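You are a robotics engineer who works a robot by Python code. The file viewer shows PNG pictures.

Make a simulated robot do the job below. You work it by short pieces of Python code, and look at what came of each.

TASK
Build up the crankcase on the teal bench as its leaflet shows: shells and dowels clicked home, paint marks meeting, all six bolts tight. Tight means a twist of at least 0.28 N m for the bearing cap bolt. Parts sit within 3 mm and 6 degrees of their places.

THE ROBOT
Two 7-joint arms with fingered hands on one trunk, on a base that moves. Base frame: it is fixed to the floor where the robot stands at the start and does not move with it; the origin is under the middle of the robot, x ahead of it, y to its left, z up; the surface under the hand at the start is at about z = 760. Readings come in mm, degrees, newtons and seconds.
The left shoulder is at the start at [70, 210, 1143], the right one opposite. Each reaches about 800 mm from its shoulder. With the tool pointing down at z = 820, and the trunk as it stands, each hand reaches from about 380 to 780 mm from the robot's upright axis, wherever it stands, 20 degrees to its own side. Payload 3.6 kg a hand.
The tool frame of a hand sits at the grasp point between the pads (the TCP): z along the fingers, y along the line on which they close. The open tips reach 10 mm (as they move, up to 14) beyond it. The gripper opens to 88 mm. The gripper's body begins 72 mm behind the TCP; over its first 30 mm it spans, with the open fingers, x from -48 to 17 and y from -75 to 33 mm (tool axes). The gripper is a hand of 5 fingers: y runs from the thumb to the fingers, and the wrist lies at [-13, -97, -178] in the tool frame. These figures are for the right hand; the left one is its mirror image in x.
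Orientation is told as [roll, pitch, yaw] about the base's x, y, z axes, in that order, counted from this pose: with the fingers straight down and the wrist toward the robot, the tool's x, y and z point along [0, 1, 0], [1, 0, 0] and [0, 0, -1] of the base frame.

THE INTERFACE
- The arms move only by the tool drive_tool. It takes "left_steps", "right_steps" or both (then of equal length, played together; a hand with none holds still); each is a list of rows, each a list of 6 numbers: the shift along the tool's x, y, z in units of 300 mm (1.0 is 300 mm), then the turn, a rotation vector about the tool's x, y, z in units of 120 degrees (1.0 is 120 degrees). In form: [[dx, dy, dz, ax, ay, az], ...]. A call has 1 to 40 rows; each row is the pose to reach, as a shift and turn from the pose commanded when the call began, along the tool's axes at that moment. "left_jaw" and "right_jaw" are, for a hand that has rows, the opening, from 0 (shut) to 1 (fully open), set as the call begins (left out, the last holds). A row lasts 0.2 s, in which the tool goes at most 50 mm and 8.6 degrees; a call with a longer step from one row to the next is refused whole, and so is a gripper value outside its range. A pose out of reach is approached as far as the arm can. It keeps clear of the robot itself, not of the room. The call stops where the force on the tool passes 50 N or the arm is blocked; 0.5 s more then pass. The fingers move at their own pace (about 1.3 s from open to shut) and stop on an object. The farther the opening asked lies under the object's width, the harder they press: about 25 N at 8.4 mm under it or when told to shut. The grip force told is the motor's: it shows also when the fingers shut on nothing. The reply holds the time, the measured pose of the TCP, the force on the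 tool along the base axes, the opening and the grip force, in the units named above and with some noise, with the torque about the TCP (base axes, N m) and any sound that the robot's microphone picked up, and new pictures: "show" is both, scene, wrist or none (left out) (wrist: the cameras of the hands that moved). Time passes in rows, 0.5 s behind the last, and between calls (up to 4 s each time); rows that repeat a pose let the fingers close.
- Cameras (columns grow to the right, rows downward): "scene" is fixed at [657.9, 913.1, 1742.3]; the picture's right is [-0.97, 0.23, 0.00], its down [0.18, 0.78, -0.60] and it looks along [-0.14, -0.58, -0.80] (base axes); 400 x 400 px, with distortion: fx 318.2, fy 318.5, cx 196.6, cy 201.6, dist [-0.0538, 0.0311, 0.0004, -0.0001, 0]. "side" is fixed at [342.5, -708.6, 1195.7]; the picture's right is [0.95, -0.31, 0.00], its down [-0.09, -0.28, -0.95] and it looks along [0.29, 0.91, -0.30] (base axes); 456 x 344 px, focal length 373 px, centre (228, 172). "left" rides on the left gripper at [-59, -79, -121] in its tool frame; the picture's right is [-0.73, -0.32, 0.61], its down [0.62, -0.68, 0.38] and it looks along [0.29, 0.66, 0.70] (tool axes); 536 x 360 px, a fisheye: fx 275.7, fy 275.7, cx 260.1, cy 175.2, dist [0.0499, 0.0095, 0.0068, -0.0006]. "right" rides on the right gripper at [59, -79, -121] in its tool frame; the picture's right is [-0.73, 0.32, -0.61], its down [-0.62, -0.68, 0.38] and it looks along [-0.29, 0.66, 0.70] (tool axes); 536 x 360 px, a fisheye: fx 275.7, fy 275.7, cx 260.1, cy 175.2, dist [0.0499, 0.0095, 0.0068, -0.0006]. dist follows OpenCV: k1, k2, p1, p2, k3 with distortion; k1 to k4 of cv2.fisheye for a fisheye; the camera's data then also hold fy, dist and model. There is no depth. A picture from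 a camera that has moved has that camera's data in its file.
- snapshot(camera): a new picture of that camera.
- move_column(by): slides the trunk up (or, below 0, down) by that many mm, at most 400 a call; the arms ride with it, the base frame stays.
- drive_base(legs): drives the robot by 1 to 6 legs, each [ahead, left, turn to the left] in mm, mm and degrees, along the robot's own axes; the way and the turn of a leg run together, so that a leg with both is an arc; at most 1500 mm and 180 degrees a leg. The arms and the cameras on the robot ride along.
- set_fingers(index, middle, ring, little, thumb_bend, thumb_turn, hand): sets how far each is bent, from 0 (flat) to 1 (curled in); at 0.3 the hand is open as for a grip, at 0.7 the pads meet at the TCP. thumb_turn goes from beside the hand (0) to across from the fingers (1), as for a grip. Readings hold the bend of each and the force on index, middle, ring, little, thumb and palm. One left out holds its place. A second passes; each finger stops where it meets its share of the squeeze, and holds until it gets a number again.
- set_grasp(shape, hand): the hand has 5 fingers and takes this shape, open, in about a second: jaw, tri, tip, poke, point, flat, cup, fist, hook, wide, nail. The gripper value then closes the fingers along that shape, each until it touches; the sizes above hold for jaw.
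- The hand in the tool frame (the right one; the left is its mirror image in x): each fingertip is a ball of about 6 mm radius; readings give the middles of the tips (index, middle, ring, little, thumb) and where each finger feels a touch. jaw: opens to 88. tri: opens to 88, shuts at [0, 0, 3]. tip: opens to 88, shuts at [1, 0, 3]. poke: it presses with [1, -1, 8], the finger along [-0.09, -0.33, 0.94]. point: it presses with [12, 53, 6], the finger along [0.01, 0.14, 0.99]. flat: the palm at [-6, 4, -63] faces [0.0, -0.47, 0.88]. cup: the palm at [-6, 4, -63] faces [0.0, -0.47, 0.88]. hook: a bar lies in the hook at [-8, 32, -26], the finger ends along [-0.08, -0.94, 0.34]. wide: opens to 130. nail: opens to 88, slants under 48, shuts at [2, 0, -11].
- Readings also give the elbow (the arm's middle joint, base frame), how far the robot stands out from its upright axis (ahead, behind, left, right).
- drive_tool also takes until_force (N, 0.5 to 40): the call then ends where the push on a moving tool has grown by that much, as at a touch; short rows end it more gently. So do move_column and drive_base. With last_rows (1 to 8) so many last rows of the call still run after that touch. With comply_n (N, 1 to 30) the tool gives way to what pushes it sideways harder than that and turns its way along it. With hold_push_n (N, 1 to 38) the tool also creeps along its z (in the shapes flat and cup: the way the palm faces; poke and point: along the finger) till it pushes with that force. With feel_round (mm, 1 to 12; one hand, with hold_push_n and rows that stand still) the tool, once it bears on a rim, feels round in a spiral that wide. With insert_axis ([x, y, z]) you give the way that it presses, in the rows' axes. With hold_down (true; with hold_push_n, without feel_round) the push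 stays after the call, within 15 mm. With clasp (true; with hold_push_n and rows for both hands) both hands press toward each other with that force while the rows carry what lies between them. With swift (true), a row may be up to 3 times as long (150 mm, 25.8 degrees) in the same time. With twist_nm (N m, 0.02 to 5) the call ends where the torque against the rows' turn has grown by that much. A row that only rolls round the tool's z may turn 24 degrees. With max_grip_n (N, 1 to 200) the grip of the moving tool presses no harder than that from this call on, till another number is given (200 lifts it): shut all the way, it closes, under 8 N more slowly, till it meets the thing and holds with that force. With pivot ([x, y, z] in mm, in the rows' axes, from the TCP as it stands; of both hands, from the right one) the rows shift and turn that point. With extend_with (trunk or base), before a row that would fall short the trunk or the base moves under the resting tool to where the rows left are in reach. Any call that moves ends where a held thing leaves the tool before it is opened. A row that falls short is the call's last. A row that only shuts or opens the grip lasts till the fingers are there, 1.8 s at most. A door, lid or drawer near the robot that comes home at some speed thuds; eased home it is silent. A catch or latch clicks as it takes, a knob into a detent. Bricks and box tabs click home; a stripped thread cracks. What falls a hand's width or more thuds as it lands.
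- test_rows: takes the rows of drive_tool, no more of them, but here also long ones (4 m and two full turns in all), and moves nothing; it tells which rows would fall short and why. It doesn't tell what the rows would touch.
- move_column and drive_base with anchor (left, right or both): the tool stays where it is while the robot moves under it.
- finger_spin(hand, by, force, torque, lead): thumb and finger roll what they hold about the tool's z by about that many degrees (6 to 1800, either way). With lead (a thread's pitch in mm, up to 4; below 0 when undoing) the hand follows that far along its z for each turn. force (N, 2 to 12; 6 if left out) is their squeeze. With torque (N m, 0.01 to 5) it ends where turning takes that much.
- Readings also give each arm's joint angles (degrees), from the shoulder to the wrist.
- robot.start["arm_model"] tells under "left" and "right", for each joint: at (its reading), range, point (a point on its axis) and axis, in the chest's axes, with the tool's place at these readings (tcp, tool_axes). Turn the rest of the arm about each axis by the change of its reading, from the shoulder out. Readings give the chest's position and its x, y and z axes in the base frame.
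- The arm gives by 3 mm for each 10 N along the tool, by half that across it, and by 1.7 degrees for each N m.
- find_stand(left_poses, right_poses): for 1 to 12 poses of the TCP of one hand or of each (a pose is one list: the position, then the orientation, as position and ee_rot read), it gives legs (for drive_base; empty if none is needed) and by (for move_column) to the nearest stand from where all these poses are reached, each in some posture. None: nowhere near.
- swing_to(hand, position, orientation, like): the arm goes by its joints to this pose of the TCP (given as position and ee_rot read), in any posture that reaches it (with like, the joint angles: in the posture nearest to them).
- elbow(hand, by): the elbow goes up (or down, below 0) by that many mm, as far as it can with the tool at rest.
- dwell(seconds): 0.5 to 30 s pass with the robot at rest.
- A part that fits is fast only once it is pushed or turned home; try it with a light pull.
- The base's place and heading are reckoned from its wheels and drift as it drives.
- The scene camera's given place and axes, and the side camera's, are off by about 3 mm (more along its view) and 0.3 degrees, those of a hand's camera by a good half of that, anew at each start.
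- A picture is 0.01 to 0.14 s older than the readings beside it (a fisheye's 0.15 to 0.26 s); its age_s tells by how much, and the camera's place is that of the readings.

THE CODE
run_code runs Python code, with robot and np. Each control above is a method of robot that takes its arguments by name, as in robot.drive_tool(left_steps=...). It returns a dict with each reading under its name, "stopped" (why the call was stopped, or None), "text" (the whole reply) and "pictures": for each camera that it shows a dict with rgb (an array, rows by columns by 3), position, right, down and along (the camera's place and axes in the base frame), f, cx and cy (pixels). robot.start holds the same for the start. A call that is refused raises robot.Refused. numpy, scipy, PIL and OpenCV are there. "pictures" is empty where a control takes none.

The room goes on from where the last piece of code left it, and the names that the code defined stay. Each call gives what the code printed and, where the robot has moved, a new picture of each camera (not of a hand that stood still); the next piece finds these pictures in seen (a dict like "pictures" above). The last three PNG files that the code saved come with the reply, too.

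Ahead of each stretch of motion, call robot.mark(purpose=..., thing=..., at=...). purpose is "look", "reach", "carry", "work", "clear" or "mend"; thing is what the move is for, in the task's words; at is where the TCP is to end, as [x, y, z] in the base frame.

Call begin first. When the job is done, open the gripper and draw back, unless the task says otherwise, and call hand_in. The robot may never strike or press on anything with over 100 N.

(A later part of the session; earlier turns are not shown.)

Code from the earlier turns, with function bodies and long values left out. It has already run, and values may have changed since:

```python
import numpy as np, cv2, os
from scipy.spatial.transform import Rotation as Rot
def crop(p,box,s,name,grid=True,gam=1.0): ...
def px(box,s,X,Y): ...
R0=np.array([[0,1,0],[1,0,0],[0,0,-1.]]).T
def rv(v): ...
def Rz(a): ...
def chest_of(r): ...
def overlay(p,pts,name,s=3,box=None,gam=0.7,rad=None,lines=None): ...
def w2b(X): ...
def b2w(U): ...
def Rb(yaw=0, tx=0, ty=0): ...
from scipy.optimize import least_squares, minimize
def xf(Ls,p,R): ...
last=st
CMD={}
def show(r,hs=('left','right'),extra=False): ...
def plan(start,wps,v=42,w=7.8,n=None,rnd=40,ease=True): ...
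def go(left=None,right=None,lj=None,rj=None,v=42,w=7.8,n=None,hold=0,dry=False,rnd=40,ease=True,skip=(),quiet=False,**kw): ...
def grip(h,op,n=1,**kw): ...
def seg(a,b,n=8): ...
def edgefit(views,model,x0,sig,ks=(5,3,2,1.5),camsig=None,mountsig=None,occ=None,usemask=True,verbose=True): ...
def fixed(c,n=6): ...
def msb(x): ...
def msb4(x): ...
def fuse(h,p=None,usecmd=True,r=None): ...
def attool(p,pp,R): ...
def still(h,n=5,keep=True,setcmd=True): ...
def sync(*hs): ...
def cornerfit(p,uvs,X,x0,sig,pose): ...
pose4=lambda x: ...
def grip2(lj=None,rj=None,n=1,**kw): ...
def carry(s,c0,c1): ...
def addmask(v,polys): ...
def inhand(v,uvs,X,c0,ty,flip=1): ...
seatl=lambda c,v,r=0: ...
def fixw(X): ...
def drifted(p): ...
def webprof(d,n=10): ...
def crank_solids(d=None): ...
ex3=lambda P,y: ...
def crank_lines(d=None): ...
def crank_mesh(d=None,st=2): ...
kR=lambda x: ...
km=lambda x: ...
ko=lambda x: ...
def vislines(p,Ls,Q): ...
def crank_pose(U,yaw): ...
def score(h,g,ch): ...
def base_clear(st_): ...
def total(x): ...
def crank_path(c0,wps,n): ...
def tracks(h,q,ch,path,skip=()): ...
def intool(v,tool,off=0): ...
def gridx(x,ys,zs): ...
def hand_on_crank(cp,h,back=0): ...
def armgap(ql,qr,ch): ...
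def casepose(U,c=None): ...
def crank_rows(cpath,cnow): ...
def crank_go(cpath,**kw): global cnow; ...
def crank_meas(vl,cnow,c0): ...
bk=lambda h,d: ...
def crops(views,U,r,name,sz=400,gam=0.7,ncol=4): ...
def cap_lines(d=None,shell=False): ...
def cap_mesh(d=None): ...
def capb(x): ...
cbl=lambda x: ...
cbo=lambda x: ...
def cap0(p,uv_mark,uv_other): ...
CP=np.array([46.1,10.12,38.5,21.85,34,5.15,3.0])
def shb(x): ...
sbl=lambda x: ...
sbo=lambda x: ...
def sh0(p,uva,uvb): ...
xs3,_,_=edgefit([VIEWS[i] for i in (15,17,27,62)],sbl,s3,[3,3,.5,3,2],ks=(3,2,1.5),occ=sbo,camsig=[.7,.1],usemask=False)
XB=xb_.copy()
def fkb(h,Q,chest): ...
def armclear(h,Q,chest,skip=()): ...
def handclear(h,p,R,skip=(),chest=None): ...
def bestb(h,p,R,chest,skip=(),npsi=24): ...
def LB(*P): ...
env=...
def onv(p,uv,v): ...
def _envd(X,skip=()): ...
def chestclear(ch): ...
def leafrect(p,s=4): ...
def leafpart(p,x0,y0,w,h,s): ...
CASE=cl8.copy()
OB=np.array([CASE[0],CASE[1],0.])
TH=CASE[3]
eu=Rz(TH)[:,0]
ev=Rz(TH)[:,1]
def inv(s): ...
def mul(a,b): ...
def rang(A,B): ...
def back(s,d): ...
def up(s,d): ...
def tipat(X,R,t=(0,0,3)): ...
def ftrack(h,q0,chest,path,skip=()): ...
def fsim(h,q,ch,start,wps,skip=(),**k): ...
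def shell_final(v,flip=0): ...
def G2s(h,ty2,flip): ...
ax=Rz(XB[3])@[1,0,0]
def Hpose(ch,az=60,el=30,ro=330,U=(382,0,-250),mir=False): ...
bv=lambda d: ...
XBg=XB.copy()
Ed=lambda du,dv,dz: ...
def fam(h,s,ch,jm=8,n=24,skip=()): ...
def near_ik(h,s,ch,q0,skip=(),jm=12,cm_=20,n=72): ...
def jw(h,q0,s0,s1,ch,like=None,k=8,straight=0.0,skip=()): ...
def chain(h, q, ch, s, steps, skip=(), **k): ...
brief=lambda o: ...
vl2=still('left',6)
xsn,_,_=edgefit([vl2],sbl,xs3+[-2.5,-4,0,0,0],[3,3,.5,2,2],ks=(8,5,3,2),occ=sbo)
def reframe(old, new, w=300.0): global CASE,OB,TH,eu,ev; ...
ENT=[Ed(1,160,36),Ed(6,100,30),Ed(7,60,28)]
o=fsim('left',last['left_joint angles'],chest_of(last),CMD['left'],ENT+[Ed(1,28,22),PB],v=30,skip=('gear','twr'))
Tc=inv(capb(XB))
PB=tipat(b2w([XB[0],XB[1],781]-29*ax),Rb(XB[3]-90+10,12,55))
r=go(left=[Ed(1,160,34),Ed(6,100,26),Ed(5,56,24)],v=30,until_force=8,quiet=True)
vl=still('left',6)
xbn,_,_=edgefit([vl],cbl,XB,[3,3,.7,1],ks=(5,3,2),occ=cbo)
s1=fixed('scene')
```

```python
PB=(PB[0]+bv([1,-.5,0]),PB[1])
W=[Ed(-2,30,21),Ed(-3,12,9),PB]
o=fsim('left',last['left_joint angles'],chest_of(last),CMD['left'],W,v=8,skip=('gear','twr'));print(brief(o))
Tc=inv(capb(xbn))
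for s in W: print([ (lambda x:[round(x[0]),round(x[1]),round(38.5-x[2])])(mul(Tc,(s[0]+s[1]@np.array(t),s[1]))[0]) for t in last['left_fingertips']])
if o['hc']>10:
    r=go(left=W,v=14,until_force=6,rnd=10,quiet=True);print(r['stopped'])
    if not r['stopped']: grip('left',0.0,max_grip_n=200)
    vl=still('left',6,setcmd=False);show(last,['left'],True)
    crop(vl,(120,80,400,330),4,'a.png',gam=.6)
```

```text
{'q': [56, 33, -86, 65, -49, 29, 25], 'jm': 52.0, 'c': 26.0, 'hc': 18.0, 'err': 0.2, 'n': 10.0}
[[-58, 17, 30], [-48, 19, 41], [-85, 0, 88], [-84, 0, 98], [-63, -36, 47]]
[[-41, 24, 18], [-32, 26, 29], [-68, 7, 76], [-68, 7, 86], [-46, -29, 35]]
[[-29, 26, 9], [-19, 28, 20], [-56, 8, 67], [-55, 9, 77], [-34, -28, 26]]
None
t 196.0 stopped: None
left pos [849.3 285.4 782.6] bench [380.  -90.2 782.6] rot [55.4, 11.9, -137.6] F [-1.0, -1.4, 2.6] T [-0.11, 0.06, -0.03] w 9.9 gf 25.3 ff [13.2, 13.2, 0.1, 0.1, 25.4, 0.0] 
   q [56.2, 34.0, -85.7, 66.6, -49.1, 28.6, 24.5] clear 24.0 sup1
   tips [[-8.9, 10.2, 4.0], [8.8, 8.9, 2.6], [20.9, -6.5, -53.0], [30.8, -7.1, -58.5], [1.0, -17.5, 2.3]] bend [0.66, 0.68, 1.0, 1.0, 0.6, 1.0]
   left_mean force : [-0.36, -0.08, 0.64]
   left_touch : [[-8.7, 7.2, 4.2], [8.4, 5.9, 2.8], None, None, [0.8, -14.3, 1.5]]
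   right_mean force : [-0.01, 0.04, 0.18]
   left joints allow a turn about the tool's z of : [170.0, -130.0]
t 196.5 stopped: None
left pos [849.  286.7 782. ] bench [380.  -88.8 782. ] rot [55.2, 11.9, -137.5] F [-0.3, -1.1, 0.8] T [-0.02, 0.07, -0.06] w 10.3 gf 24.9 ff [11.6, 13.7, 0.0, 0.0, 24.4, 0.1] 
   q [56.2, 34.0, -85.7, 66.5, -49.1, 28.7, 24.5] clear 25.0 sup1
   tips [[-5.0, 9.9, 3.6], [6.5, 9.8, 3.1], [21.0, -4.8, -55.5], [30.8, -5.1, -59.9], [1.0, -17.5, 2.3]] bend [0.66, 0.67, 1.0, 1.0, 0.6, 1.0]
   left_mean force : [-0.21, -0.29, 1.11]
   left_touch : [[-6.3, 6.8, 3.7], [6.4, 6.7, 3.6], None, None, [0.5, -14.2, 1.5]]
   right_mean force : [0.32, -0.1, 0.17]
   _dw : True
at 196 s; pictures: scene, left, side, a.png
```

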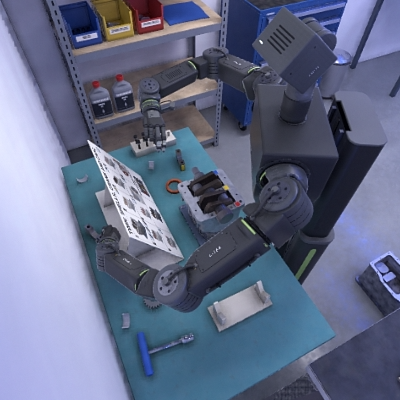

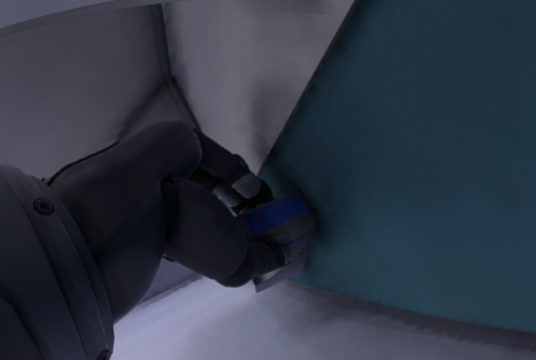

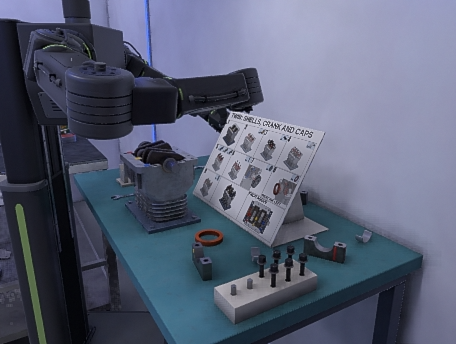

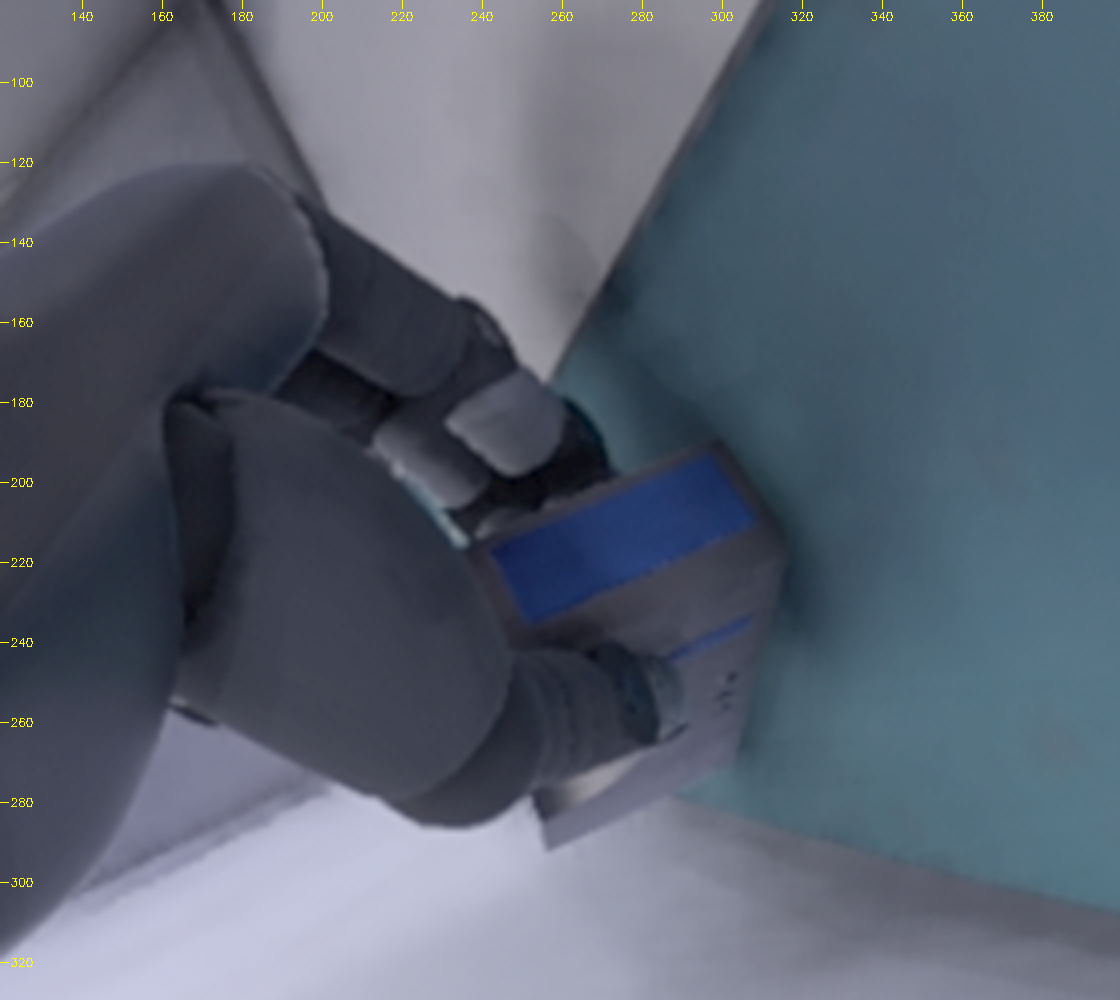

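```python
def pose6(s,x): return (s[0]+s[1]@np.array(x[:3]),s[1]@rv(x[3:6]))
def cap_lines2(d=None):
    L,T,H,Rr,hb,rh,rc=CP;return cap_lines()+[seg([s*(L-.3*rc),t*(T-.3*rc),2],[s*(L-.3*rc),t*(T-.3*rc),H-2],6) for s in (-1,1) for t in (-1,1)]
CMESH=cap_mesh()
def fitcap(views,s0,sig=(3,3,3,6,6,6),ks=(8,5,3,2),occ=None,**k):
    m=lambda x:xf(cap_lines2(),*pose6(s0,x))
    def o(x):
        p,R=pose6(s0,x);Q=CMESH*[.985,.93,1]@R.T+p
        return Q if occ is None else np.concatenate([Q,occ])
    x,_,_=edgefit(views,m,np.zeros(6),sig,ks=ks,occ=o,**k);s=pose6(s0,x);return s,m(x),o(x)
def desc(s,flip=False):
    R=Rz(-TH)@s[1]@(rv([180,0,0]) if flip else np.eye(3));print(w2b(s[0]).round(1),'yaw,pitch,roll',Rot.from_matrix(R).as_euler('ZYX',degrees=True).round(1))
Xc=np.array([[-46,-9.5,0],[-46,9.5,38.5],[-45,-10,38.5],[45,-10,0],[45,-10,38.5]]);b_=(120,80)
uv=np.array([px(b_,4,515,655),px(b_,4,722,438),px(b_,4,788,555),px(b_,4,548,850),px(b_,4,735,765)])
s0=capb(XBg)
x,e=cornerfit(vl,uv[1:],Xc[1:],np.zeros(6),[4,4,4,8,8,8],lambda x:pose6(s0,x));print(x.round(1),e);sB=pose6(s0,x);desc(sB,True)
robot.mark(purpose='carry',thing='blue bearing cap',at=[float(x) for x in b2w([195,222,781])])
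GB=mul(inv(sB),vl['fused'])
go(left=[Ed(0,6,12)],v=8,quiet=True)
vl=still('left',6);show(last,['left'],True)
sB1=mul(vl['fused'],inv(GB))
overlay(vl,None,'a.png',4,box=(120,80,400,330),gam=.6,lines=vislines(vl,xf(cap_lines2(),*sB1),CMESH*[.985,.93,1]@sB1[1].T+sB1[0]))
```

```text
[-1.9  0.8 -2.   8.2 -0.9  4. ] [-0.6 -0.5  0.6  0.4  0.8 -0.6 -0.8  0.8]
[ 392.4 -114.1  800.7] yaw,pitch,roll [-65.4   1.2   8.2]
t 198.0 stopped: None
left pos [847.5 293.5 793.7] bench [380.  -81.9 793.7] rot [55.0, 11.9, -137.5] F [0.5, -0.5, -3.7] T [0.06, 0.06, 0.0] w 10.3 gf 25.8 ff [12.0, 11.9, 0.1, 0.1, 23.3, 0.0] 
   q [57.8, 36.2, -87.0, 69.8, -49.8, 28.1, 27.0] clear 28.0 leaf
   tips [[-5.5, 10.0, 3.0], [7.2, 9.2, 2.8], [21.0, -4.8, -55.5], [30.8, -5.1, -59.9], [1.0, -17.5, 2.3]] bend [0.66, 0.67, 1.0, 1.0, 0.6, 1.0]
   left_mean force : [0.2, 0.09, -3.14]
   left_touch : [[-5.4, 6.8, 3.5], [6.9, 6.1, 3.2], None, None, [1.2, -15.1, 2.1]]
   right_mean force : [0.35, 0.02, 0.08]
   _dw : True
at 198 s; pictures: scene, left, side, a.png
```

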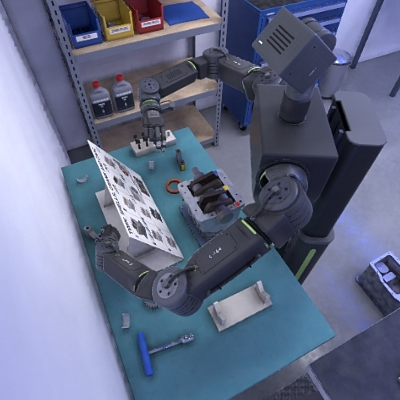

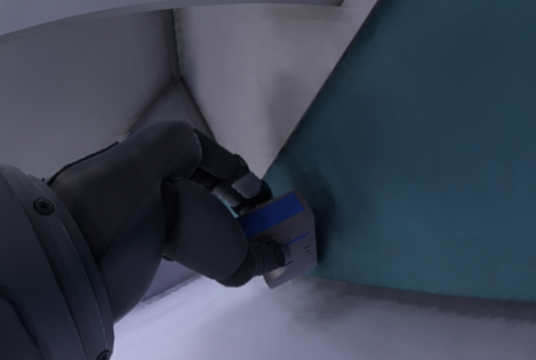

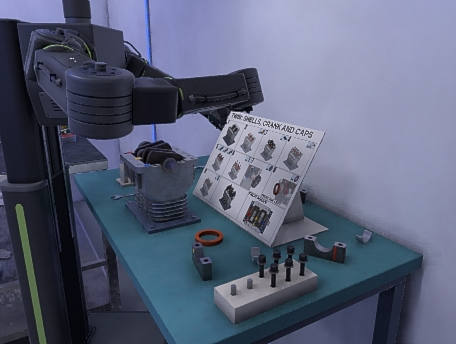

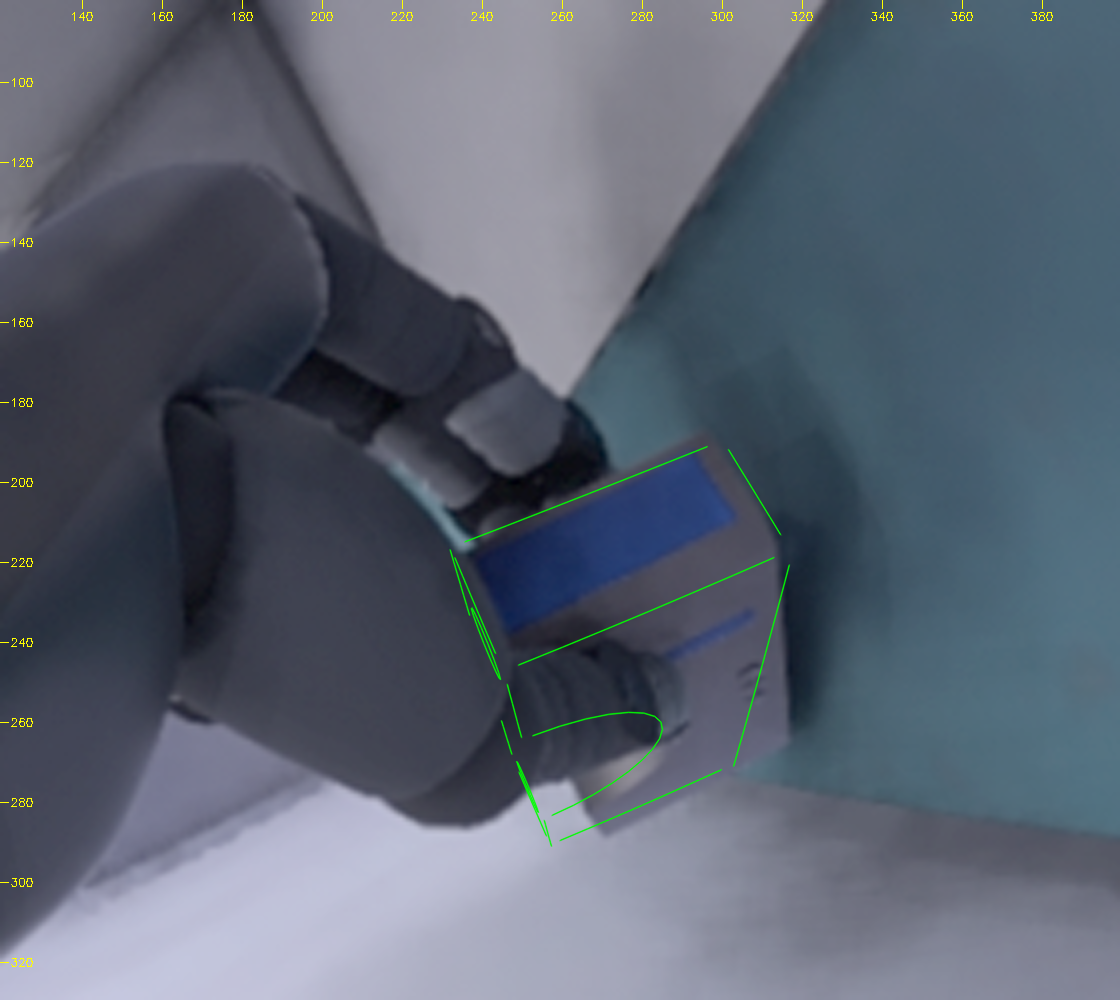

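```python
uv=np.array([px(b_,4,708,432),px(b_,4,778,530),px(b_,4,606,836),px(b_,4,790,742)])
x,e=cornerfit(vl,uv,Xc[1:],[0,0,0,0,8,0],[3,2,4,3,12,3],lambda x:pose6(sB1,x));print(x.round(1),e);sB2=pose6(sB1,x);desc(sB2,True)
print([w2b(sB2[0]+sB2[1]@np.array([a,b,38.5])).round(1) for a in (-46,46) for b in (-10,10)])
overlay(vl,None,'a.png',4,box=(120,80,400,330),gam=.6,lines=vislines(vl,xf(cap_lines2(),*sB2),CMESH*[.985,.93,1]@sB2[1].T+sB2[0]))
Tc=inv(sB2);s=vl['fused']
print([(lambda x:[round(x[0]),round(x[1]),round(38.5-x[2])])(mul(Tc,(s[0]+s[1]@np.array(t),s[1]))[0]) for t in last['left_touch'] if t is not None])
```

```text
[ 6.9  1.   6.5 -1.5 -6.9 -2.7] [-0.3 -1.8  0.3  1.4  1.6 -0.3 -1.5  0.8]
[ 395.7 -114.4  805.3] yaw,pitch,roll [-61.7   7.8   7. ]
[array([384.6, -62.9, 774.9]), array([367. , -72. , 772.5]), array([ 427.8, -143.2,  762.4]), array([ 410.1, -152.3,  760. ])]
[[-32, 6, 16], [-27, 6, 27], [-32, -15, 24]]
at 198 s; pictures: a.png
```

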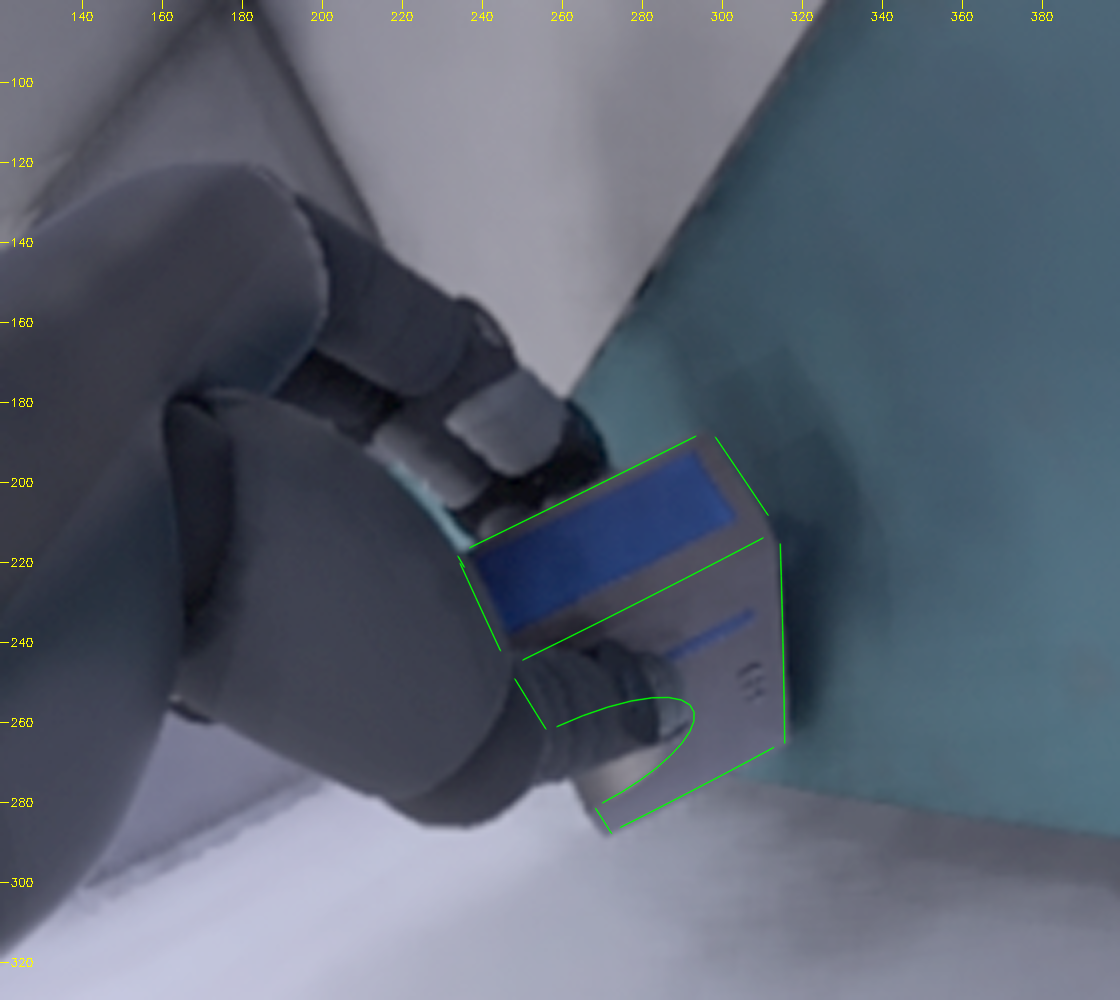

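```python
W=[Ed(3,30,13),Ed(6,60,14),Ed(6,100,14),Ed(3,200,16),Ed(-6,238,60),Ed(-20,245,100)]
o=fsim('left',last['left_joint angles'],chest_of(last),CMD['left'],W,v=18,skip=('gear','twr'));print(brief(o))
r=go(left=W,v=18,rnd=25,quiet=True);print(r['stopped'])
vl=still('left',6);show(last,['left'],True)
crop(vl,(140,100,460,360),3.6,'a.png',gam=.6)
s1=fixed('scene');crop(s1,(80,240,200,380),7,'b.png',gam=.7)
```

```text
{'q': [47, 80, -75, 102, -38, 38, 15], 'jm': 42.0, 'c': 22.0, 'hc': 15.0, 'err': 0.6, 'n': 18.0}
None
t 202.7 stopped: None
left pos [777.9 522.9 883.9] bench [360.6 157.1 883.9] rot [55.0, 11.9, -137.5] F [-0.3, -0.9, -3.7] T [0.05, 0.09, 0.0] w 10.4 gf 25.1 ff [14.0, 10.4, 0.0, 0.1, 23.3, 0.0] 
   q [45.6, 80.2, -73.1, 101.9, -38.8, 38.6, 14.9] clear 47.0 wall
   tips [[-5.3, 7.1, 2.1], [8.4, 10.2, 3.3], [20.6, -3.8, -55.5], [30.8, -5.1, -59.9], [5.7, -17.6, 1.4]] bend [0.7, 0.67, 1.0, 1.0, 0.6, 1.0]
   left_mean force : [-0.09, 0.22, -3.67]
   left_touch : [[-3.9, 4.0, 2.3], [8.7, 5.3, 2.8], None, None, [5.5, -14.9, 2.1]]
   right_mean force : [0.13, -0.45, 0.04]
   _dw : True
at 203 s; pictures: scene, left, side, a.png, b.png
```

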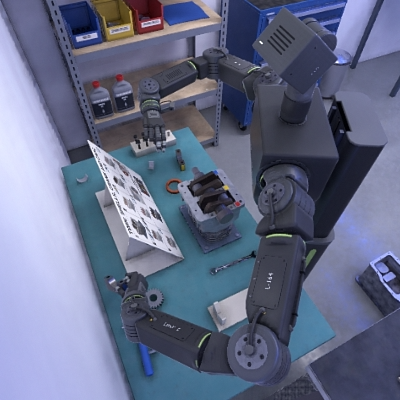

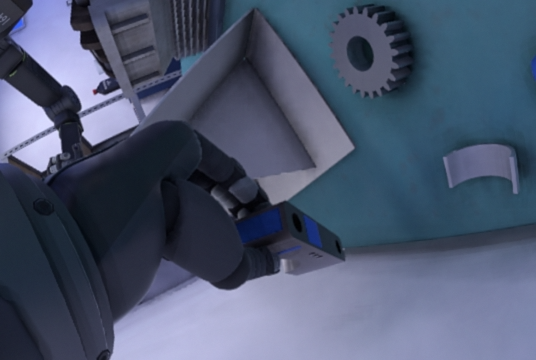

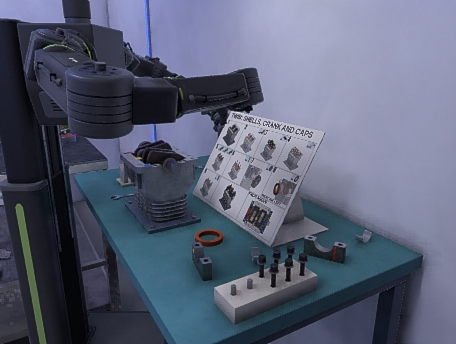

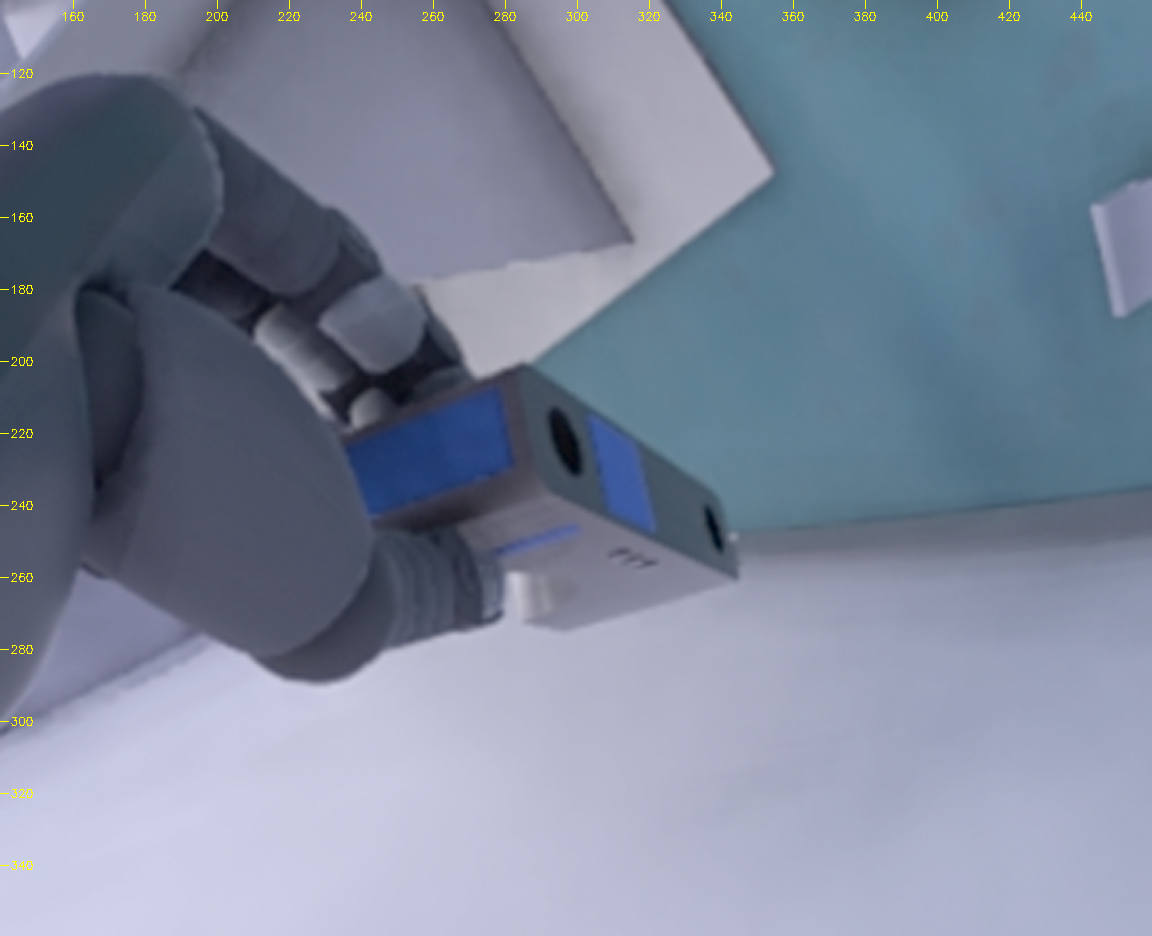

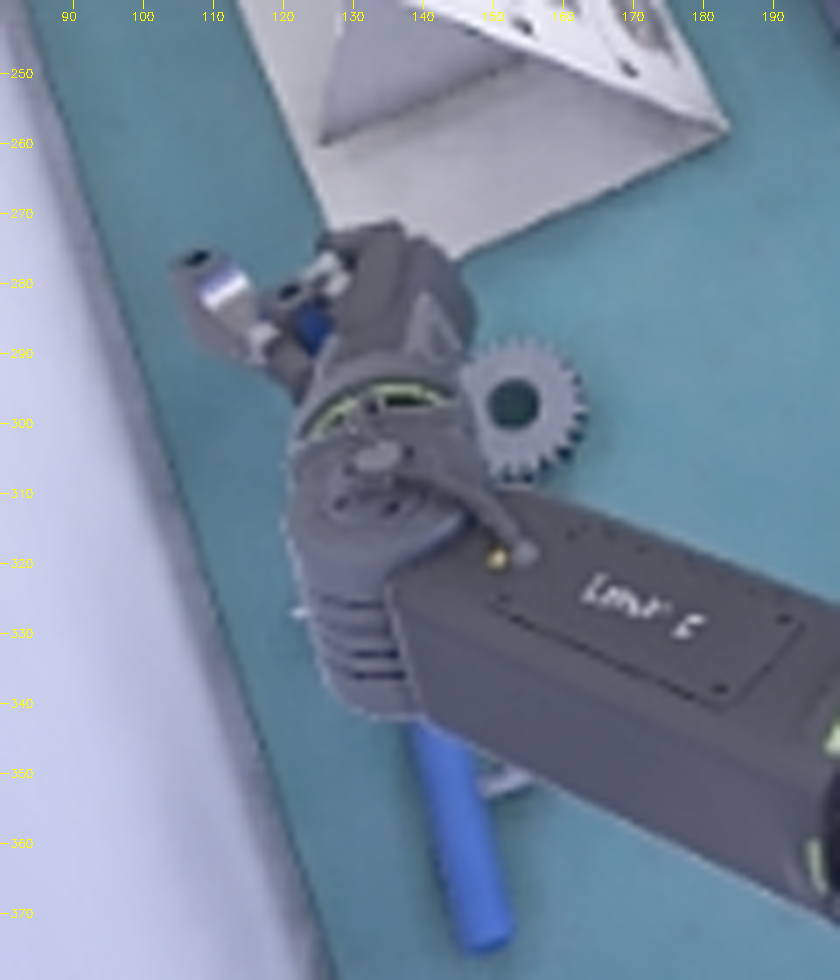

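```python
b_=(140,100);s_=3.6
X=np.array([[-34,0,38.5],[34,0,38.5],[-45.2,9.2,38.5],[45.2,-9.2,38.5],[45.2,-9.2,0],[-45.2,-9.2,38.5]])
uv=np.array([px(b_,s_,566,441),px(b_,s_,714,528),px(b_,s_,524,364),px(b_,s_,738,577),px(b_,s_,565,630),px(b_,s_,546,488)])
s0=mul(vl['fused'],inv(GB))
x,e=cornerfit(vl,uv,X,[0,0,15,0,-30,0],[15,5,20,10,30,10],lambda x:pose6(s0,x));print(x.round(1),e);sB3=pose6(s0,x);desc(sB3,True)
addmask(vl,[[(225,215),(245,246),(270,245),(280,255),(279,273),(230,290)]])
sB3,Ls,Q=fitcap([vl],sB3,ks=(3,2));desc(sB3,True)
overlay(vl,None,'a.png',6,box=(220,180,370,300),gam=.6,lines=vislines(vl,Ls,Q))
Tc=inv(sB3);s=vl['fused']
print([(lambda x:[round(x[0]),round(x[1]),round(38.5-x[2])])(mul(Tc,(s[0]+s[1]@np.array(t),s[1]))[0]) for t in last['left_touch'] if t is not None])
print([w2b(sB3[0]+sB3[1]@np.array([a,b,38.5])).round(1) for a in (-46,46) for b in (-10,10)])
```

```text
[  4.3   1.1  13.9  16.2 -30.1   1. ] [ 0.9  0.8 -1.  -0.  -0.9 -1.1 -0.3  0.6  1.1 -0.5  0.2  0.2]
[375.7 128.5 886.7] yaw,pitch,roll [-57.   30.2  27.1]
fit [ 2.76  0.22 -0.54 -0.91 -1.07 -0.85] sd [1.47 0.57 0.42 0.47 0.23 0.32] [(85, 0.15)]
[376.7 126.1 885.6] yaw,pitch,roll [-55.5  30.8  27. ]
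[[-26, 10, 15], [-25, 8, 28], [-27, -11, 20]]
[array([367.5, 186.2, 883.6]), array([350.2, 179.9, 875.8]), array([412.2, 121.1, 836.5]), array([394.9, 114.8, 828.7])]
at 203 s; pictures: a.png
```

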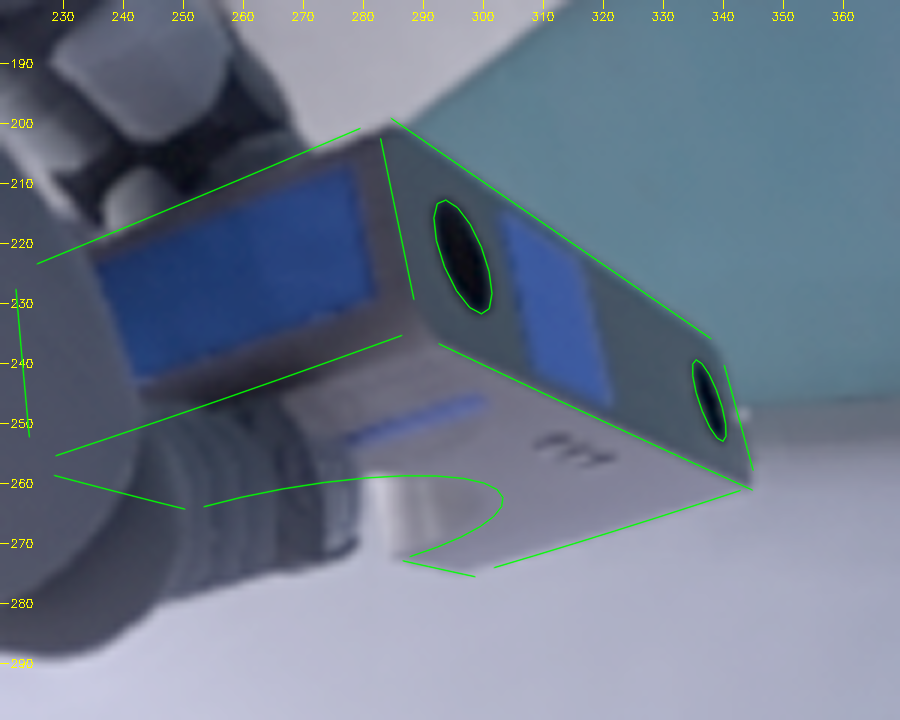

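```python
GB=mul(inv(sB3),vl['fused']);print('tool axes in the cap',GB[1].T.round(2),GB[0].round(1))
pin=np.array([-26.,0,38.5-21]);edge=np.array([46.,0,38.5])
def cap_pitched(X,th):
    s=capb(X);e=s[0]+s[1]@edge;R=Rz(TH+X[3])@rv([0,th,0])@rv([180,0,0]);return (e-R@edge,R)
for U,yw in (([205,190],-75),([205,190],-60),([205,195],-90),([190,185],-50)):
    XB2=np.r_[U,760,yw];c31=cap_pitched(XB2,31);A=mul(c31,GB)
    pw=lambda th:(lambda s:s[0]+s[1]@pin)(cap_pitched(XB2,th))
    Wd=[(A[0]+pw(th)-pw(31),A[1]) for th in (20,10,0)]
    o=chain('left',last['left_joint angles'],chest_of(last),CMD['left'],[('j',up(A,45),None,1.0),A]+Wd,v=25)
    e=Rot.from_matrix((Rz(TH)@R0).T@A[1]).as_euler('ZXY',degrees=True)
    print(U,yw,brief(o),handclear('left',*Wd[-1]),w2b(Wd[-1][0]).round(),w2b(Wd[-1][0]+A[1]@[13,-97,-178]).round(),e.round())
    print('    open tips z',[round((Wd[-1][0]+A[1]@np.array(t))[2]-760) for t in ([-6,21,4],[7,21,3],[0,-22,3])])
```

```text
tool axes in the cap [[ 0.07 -0.26 -0.96]
 [ 0.05  0.97 -0.25]
 [ 1.   -0.03  0.08]] [-28.3   5.2  20.1]
[205, 190] -75 {'q': [25, 80, -84, 100, -6, 49, -23], 'jm': 31.0, 'c': 40.0, 'hc': -8.0, 'err': 0.8, 'n': 12.0} (np.float64(-7.562290066497857), 'twr') [192. 217. 780.] [242. 390. 875.] [155. -11.  54.]
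    open tips z [17, 28, 14]
[205, 190] -60 {'q': [20, 83, -86, 108, 18, 38, -42], 'jm': 25.0, 'c': 26.0, 'hc': -4.0, 'err': 0.5, 'n': 12.0} (np.float64(-3.5445555885778965), 'cradle') [186. 213. 780.] [189. 392. 875.] [140. -11.  54.]
    open tips z [17, 28, 14]
[205, 195] -90 {'q': [30, 76, -82, 91, -22, 64, -14], 'jm': 17.0, 'c': 40.0, 'hc': -19.0, 'err': 0.7, 'n': 12.0} (np.float64(-18.676158568739766), 'twr') [200. 224. 780.] [292. 378. 875.] [170. -11.  54.]
    open tips z [17, 28, 14]
[190, 185] -50 {'q': [14, 83, -87, 115, 43, 34, -65], 'jm': 18.0, 'c': 2.0, 'hc': -27.0, 'err': 0.5, 'n': 13.0} (np.float64(-24.261919103764342), 'post1') [167. 204. 780.] [139. 381. 875.] [130. -11.  54.]
    open tips z [17, 28, 14]
at 203 s; pictures: none, as the robot has not moved
```

```python
for th0,U,yw in ((48,[205,190],-75),(48,[205,190],-65),(52,[200,190],-70)):
    XB2=np.r_[U,760,yw];A=mul(cap_pitched(XB2,th0),GB)
    pw=lambda th:(lambda s:s[0]+s[1]@pin)(cap_pitched(XB2,th))
    Wd=[(A[0]+pw(th)-pw(th0),A[1]) for th in (36,24,12,0)]
    o=chain('left',last['left_joint angles'],chest_of(last),CMD['left'],[('j',up(A,35),None,1.0),A]+Wd,v=25)
    e=Rot.from_matrix((Rz(TH)@R0).T@A[1]).as_euler('ZXY',degrees=True)
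    print(U,yw,brief(o),handclear('left',*Wd[-1]),w2b(A[0]).round(),w2b(Wd[-1][0]).round(),w2b(Wd[-1][0]+A[1]@[13,-97,-178]).round(),e.round())
    print('    open tips z',[round((Wd[-1][0]+A[1]@np.array(t))[2]-760) for t in ([-6,21,4],[7,21,3],[0,-22,3])])
    path=plan(CMD['left'],o['W'][:8],v=25)
    print('    ',[(lambda U:[round(U[0]),round(U[1]),round(U[2])])(w2b(mul(mul(s,inv(GB)),(edge,np.eye(3)))[0])) for s in path])
```

```text
[205, 190] -75 {'q': [32, 83, -85, 108, -29, 40, 11], 'jm': 25.0, 'c': 54.0, 'hc': 20.0, 'err': 1.0, 'n': 12.0} (np.float64(19.646828040061543), 'twr') [203. 179. 828.] [192. 217. 781.] [250. 357. 917.] [152.  -8.  37.]
    open tips z [17, 26, 16]
     [[389, 120, 829], [361, 124, 823], [333, 128, 817], [304, 132, 811], [275, 136, 805], [246, 141, 800], [226, 144, 797], [217, 146, 795]]
[205, 190] -65 {'q': [29, 85, -86, 113, -18, 29, 5], 'jm': 21.0, 'c': 56.0, 'hc': 22.0, 'err': 0.8, 'n': 12.0} (np.float64(22.13770915129598), 'post1') [204. 179. 828.] [188. 215. 781.] [221. 362. 917.] [142.  -8.  37.]
    open tips z [17, 26, 16]
     [[390, 120, 830], [363, 125, 823], [336, 129, 817], [309, 134, 812], [281, 139, 806], [253, 144, 800], [233, 147, 797], [224, 148, 795]]
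[200, 190] -70 {'q': [32, 85, -86, 112, -33, 33, 19], 'jm': 21.0, 'c': 55.0, 'hc': 28.0, 'err': 0.7, 'n': 12.0} (np.float64(27.83719422184194), 'twr') [200. 174. 830.] [185. 216. 781.] [234. 351. 925.] [147.  -7.  33.]
    open tips z [17, 25, 16]
     [[389, 120, 829], [361, 124, 823], [332, 128, 817], [304, 133, 811], [274, 137, 805], [245, 142, 800], [225, 145, 796], [216, 147, 795]]
at 203 s; pictures: none, as the robot has not moved
```

```python
o=chain('left',last['left_joint angles'],chest_of(last),CMD['left'],[('j',up(A,35),None,1.0),up(A,12)],v=25)
r=go(left=o['W'],v=25,quiet=True)
vl=still('left',6);show(last,['left'],True)
addmask(vl,[[(225,215),(245,246),(270,245),(280,255),(279,273),(230,290)]])
sB4,Ls,Q=fitcap([vl],mul(vl['fused'],inv(GB)),ks=(6,4,2));desc(sB4,True)
overlay(vl,None,'a.png',6,box=(220,180,370,300),gam=.6,lines=vislines(vl,Ls,Q))
print([w2b(sB4[0]+sB4[1]@np.array([a,b,38.5])).round(1) for a in (-46,46) for b in (-10,10)])
```

```text
t 206.1 stopped: None
left pos [617.7 505.1 841.3] bench [200.3 173.6 841.3] rot [32.8, -7.0, -134.2] F [-0.7, -0.5, -3.2] T [0.04, 0.1, -0.01] w 10.3 gf 25.0 ff [13.5, 9.3, 0.0, 0.0, 23.4, 0.0] 
   q [38.1, 86.2, -80.0, 120.8, -45.1, 34.1, 41.1] clear 55.0 leaf
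   tips [[-5.2, 7.8, 2.4], [8.8, 9.8, 3.7], [20.6, -3.8, -55.5], [30.8, -5.1, -59.9], [2.8, -18.3, 2.5]] bend [0.7, 0.68, 1.0, 1.0, 0.6, 1.0]
   left_mean force : [-0.16, 0.14, -3.54]
   left_touch : [[-4.0, 4.7, 2.0], [9.5, 6.0, 2.8], None, None, [3.7, -15.3, 1.9]]
   right_mean force : [0.05, -0.09, -0.32]
   _dw : True
fit [-1.69 -2.27  2.93 -5.79 -4.36 -0.95] sd [1.95 0.75 0.59 0.84 0.44 0.69] [(63, 0.68)]
[217.3 148.5 831.2] yaw,pitch,roll [-68.6  56.5  -4.8]
[array([202.4, 205. , 847.8]), array([184.4, 196.4, 848.8]), array([221. , 157.7, 771.2]), array([202.9, 149.1, 772.1])]
at 206 s; pictures: scene, left, side, a.png
```

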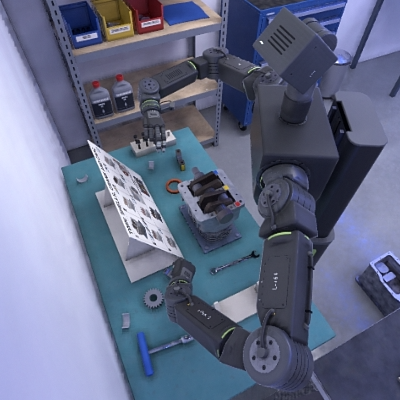

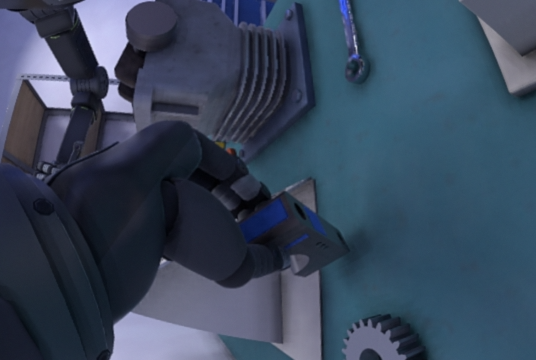

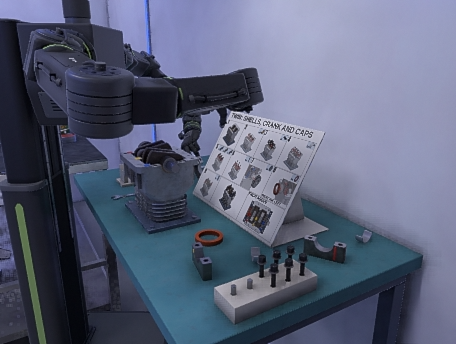

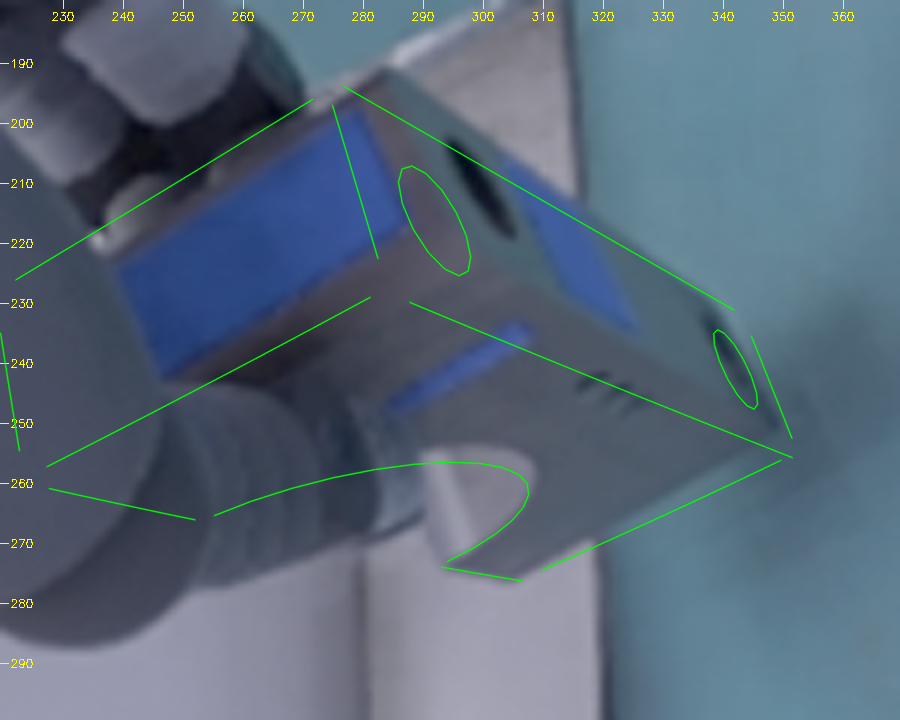

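```python
b_=(220,180);s_=6
X=np.array([[-34,0,38.5],[34,0,38.5],[-45.2,9.2,38.5],[45.2,-9.2,38.5],[45.2,-9.2,0],[21.85,-10,0]])
uv=np.array([px(b_,s_,482,188),px(b_,s_,725,352),px(b_,s_,388,65),px(b_,s_,782,437),px(b_,s_,522,583),px(b_,s_,445,568)])
x,e=cornerfit(vl,uv,X,[0,0,0,-10,0,0],[10,5,10,20,15,10],lambda x:pose6(sB4,x));print(x.round(1),e);s_0=pose6(sB4,x);desc(s_0,True)
sB4,Ls,Q=fitcap([vl],s_0,ks=(3,2));desc(sB4,True)
overlay(vl,None,'a.png',6,box=(220,180,370,300),gam=.6,lines=vislines(vl,Ls,Q))
print([w2b(sB4[0]+sB4[1]@np.array([a,b,38.5])).round(1) for a in (-46,46) for b in (-10,10)])
Tc=inv(sB4);s=vl['fused']
print([(lambda x:[round(x[0]),round(x[1]),round(38.5-x[2])])(mul(Tc,(s[0]+s[1]@np.array(t),s[1]))[0]) for t in last['left_touch'] if t is not None])
print(mul(Tc,s)[1].T.round(2))
```

```text
[ 1.7 -0.7  0.8 -5.8  4.4  1.1] [ 0.5  0.4 -0.3  0.6 -0.4 -0.5 -0.  -0.2  0.2 -0.3  0.1  0. ]
[218.  148.5 829.2] yaw,pitch,roll [-69.4  51.9 -11.3]
fit [-1.6  -0.69  0.4  -0.71 -0.23  0.67] sd [1.42 0.62 0.3  0.5  0.17 0.41] [(96, 0.17)]
[218.  150.  830.2] yaw,pitch,roll [-70.6  52.  -12.9]
[array([199.3, 206.7, 842. ]), array([182.1, 196.9, 844.7]), array([218.2, 153.3, 769.5]), array([200.9, 143.5, 772.2])]
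[[-25, 10, 17], [-23, 11, 31], [-25, -10, 24]]
[[ 0.07 -0.05 -1.  ]
 [ 0.05  1.   -0.04]
 [ 1.   -0.05  0.07]]
at 206 s; pictures: a.png
```

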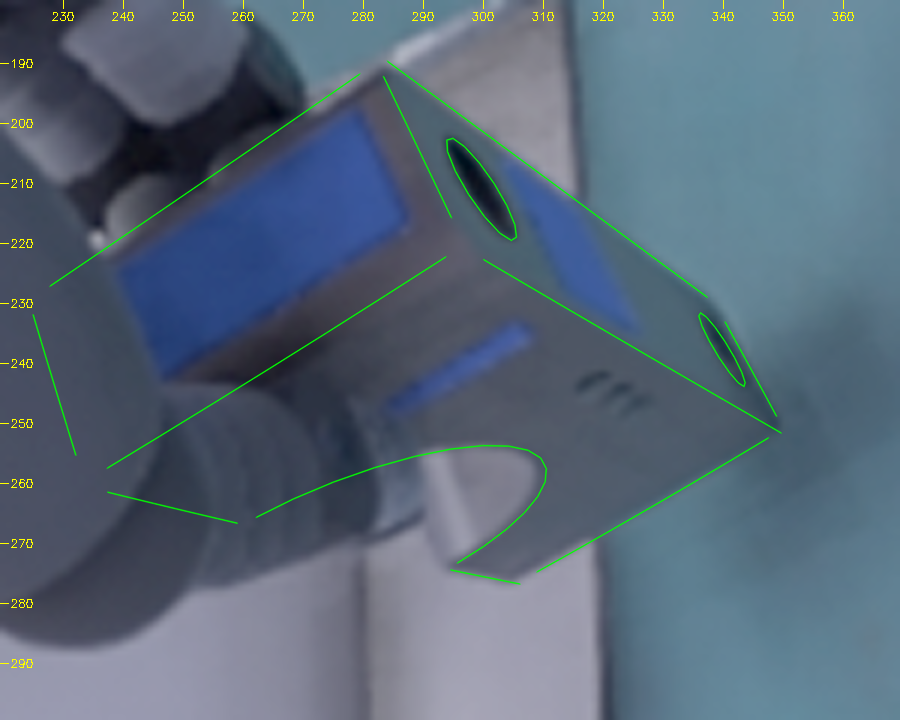

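```python
GB=mul(inv(sB4),vl['fused']);pin=np.array([-24.,0,14.5])
ew=w2b(sB4[0]+sB4[1]@edge);yw=-74.;XB2=np.r_[ew[:2]-46*Rz(yw)[:2,0]+[0,-2],759.7,yw];print(XB2)
pw=lambda th:(lambda s:s[0]+s[1]@pin)(cap_pitched(XB2,th))
A=mul(cap_pitched(XB2,50),GB);A2=mul(cap_pitched(XB2,38),GB)
W=[up(A,1),mul(cap_pitched(XB2,44),GB),A2]+[(A2[0]+pw(th)-pw(38),A2[1]) for th in (28,18,9,0.5)]
o=fsim('left',last['left_joint angles'],chest_of(last),CMD['left'],W,v=10,w=4,rnd=3);print(brief(o),handclear('left',*W[-1]))
r=go(left=W,v=8,w=4,rnd=3,max_grip_n=13,quiet=True);print(r['stopped'])
vl=still('left',6,setcmd=False);show(last,['left'],True)
overlay(vl,None,'a.png',4,box=(160,120,420,330),gam=.6,lines=vislines(vl,cbl(XB2),cbo(XB2)))
```

```text
[196.86224018 190.58591674 759.7        -74.        ]
{'q': [27, 84, -82, 109, -25, 38, -10], 'jm': 24.0, 'c': 74.0, 'hc': 15.0, 'err': 1.0, 'n': 13.0} (np.float64(14.815222308504026), 'post1')
None
t 210.0 stopped: None
left pos [592.9 541.6 785.6] bench [183.8 214.6 785.6] rot [48.3, 0.0, -148.0] F [2.2, -1.4, 5.0] T [-0.07, -0.02, 0.01] w 11.3 gf 12.3 ff [7.1, 5.7, 0.0, 0.1, 13.4, 0.1] 
   q [26.1, 84.3, -81.6, 109.7, -25.1, 38.0, -10.2] clear 14.0 post1
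   tips [[-8.6, 7.7, 2.4], [7.2, 9.2, 3.8], [20.6, -3.8, -55.5], [30.8, -5.1, -59.9], [0.8, -18.7, 3.2]] bend [0.68, 0.68, 1.0, 1.0, 0.6, 1.0]
   left_mean force : [1.82, -1.96, 5.58]
   left_touch : [[-7.7, 5.5, 3.3], [8.1, 5.3, 2.8], None, None, [0.8, -14.3, 3.1]]
   right_mean force : [0.05, 0.59, 0.4]
   _dw : True
at 210 s; pictures: scene, left, side, a.png
```

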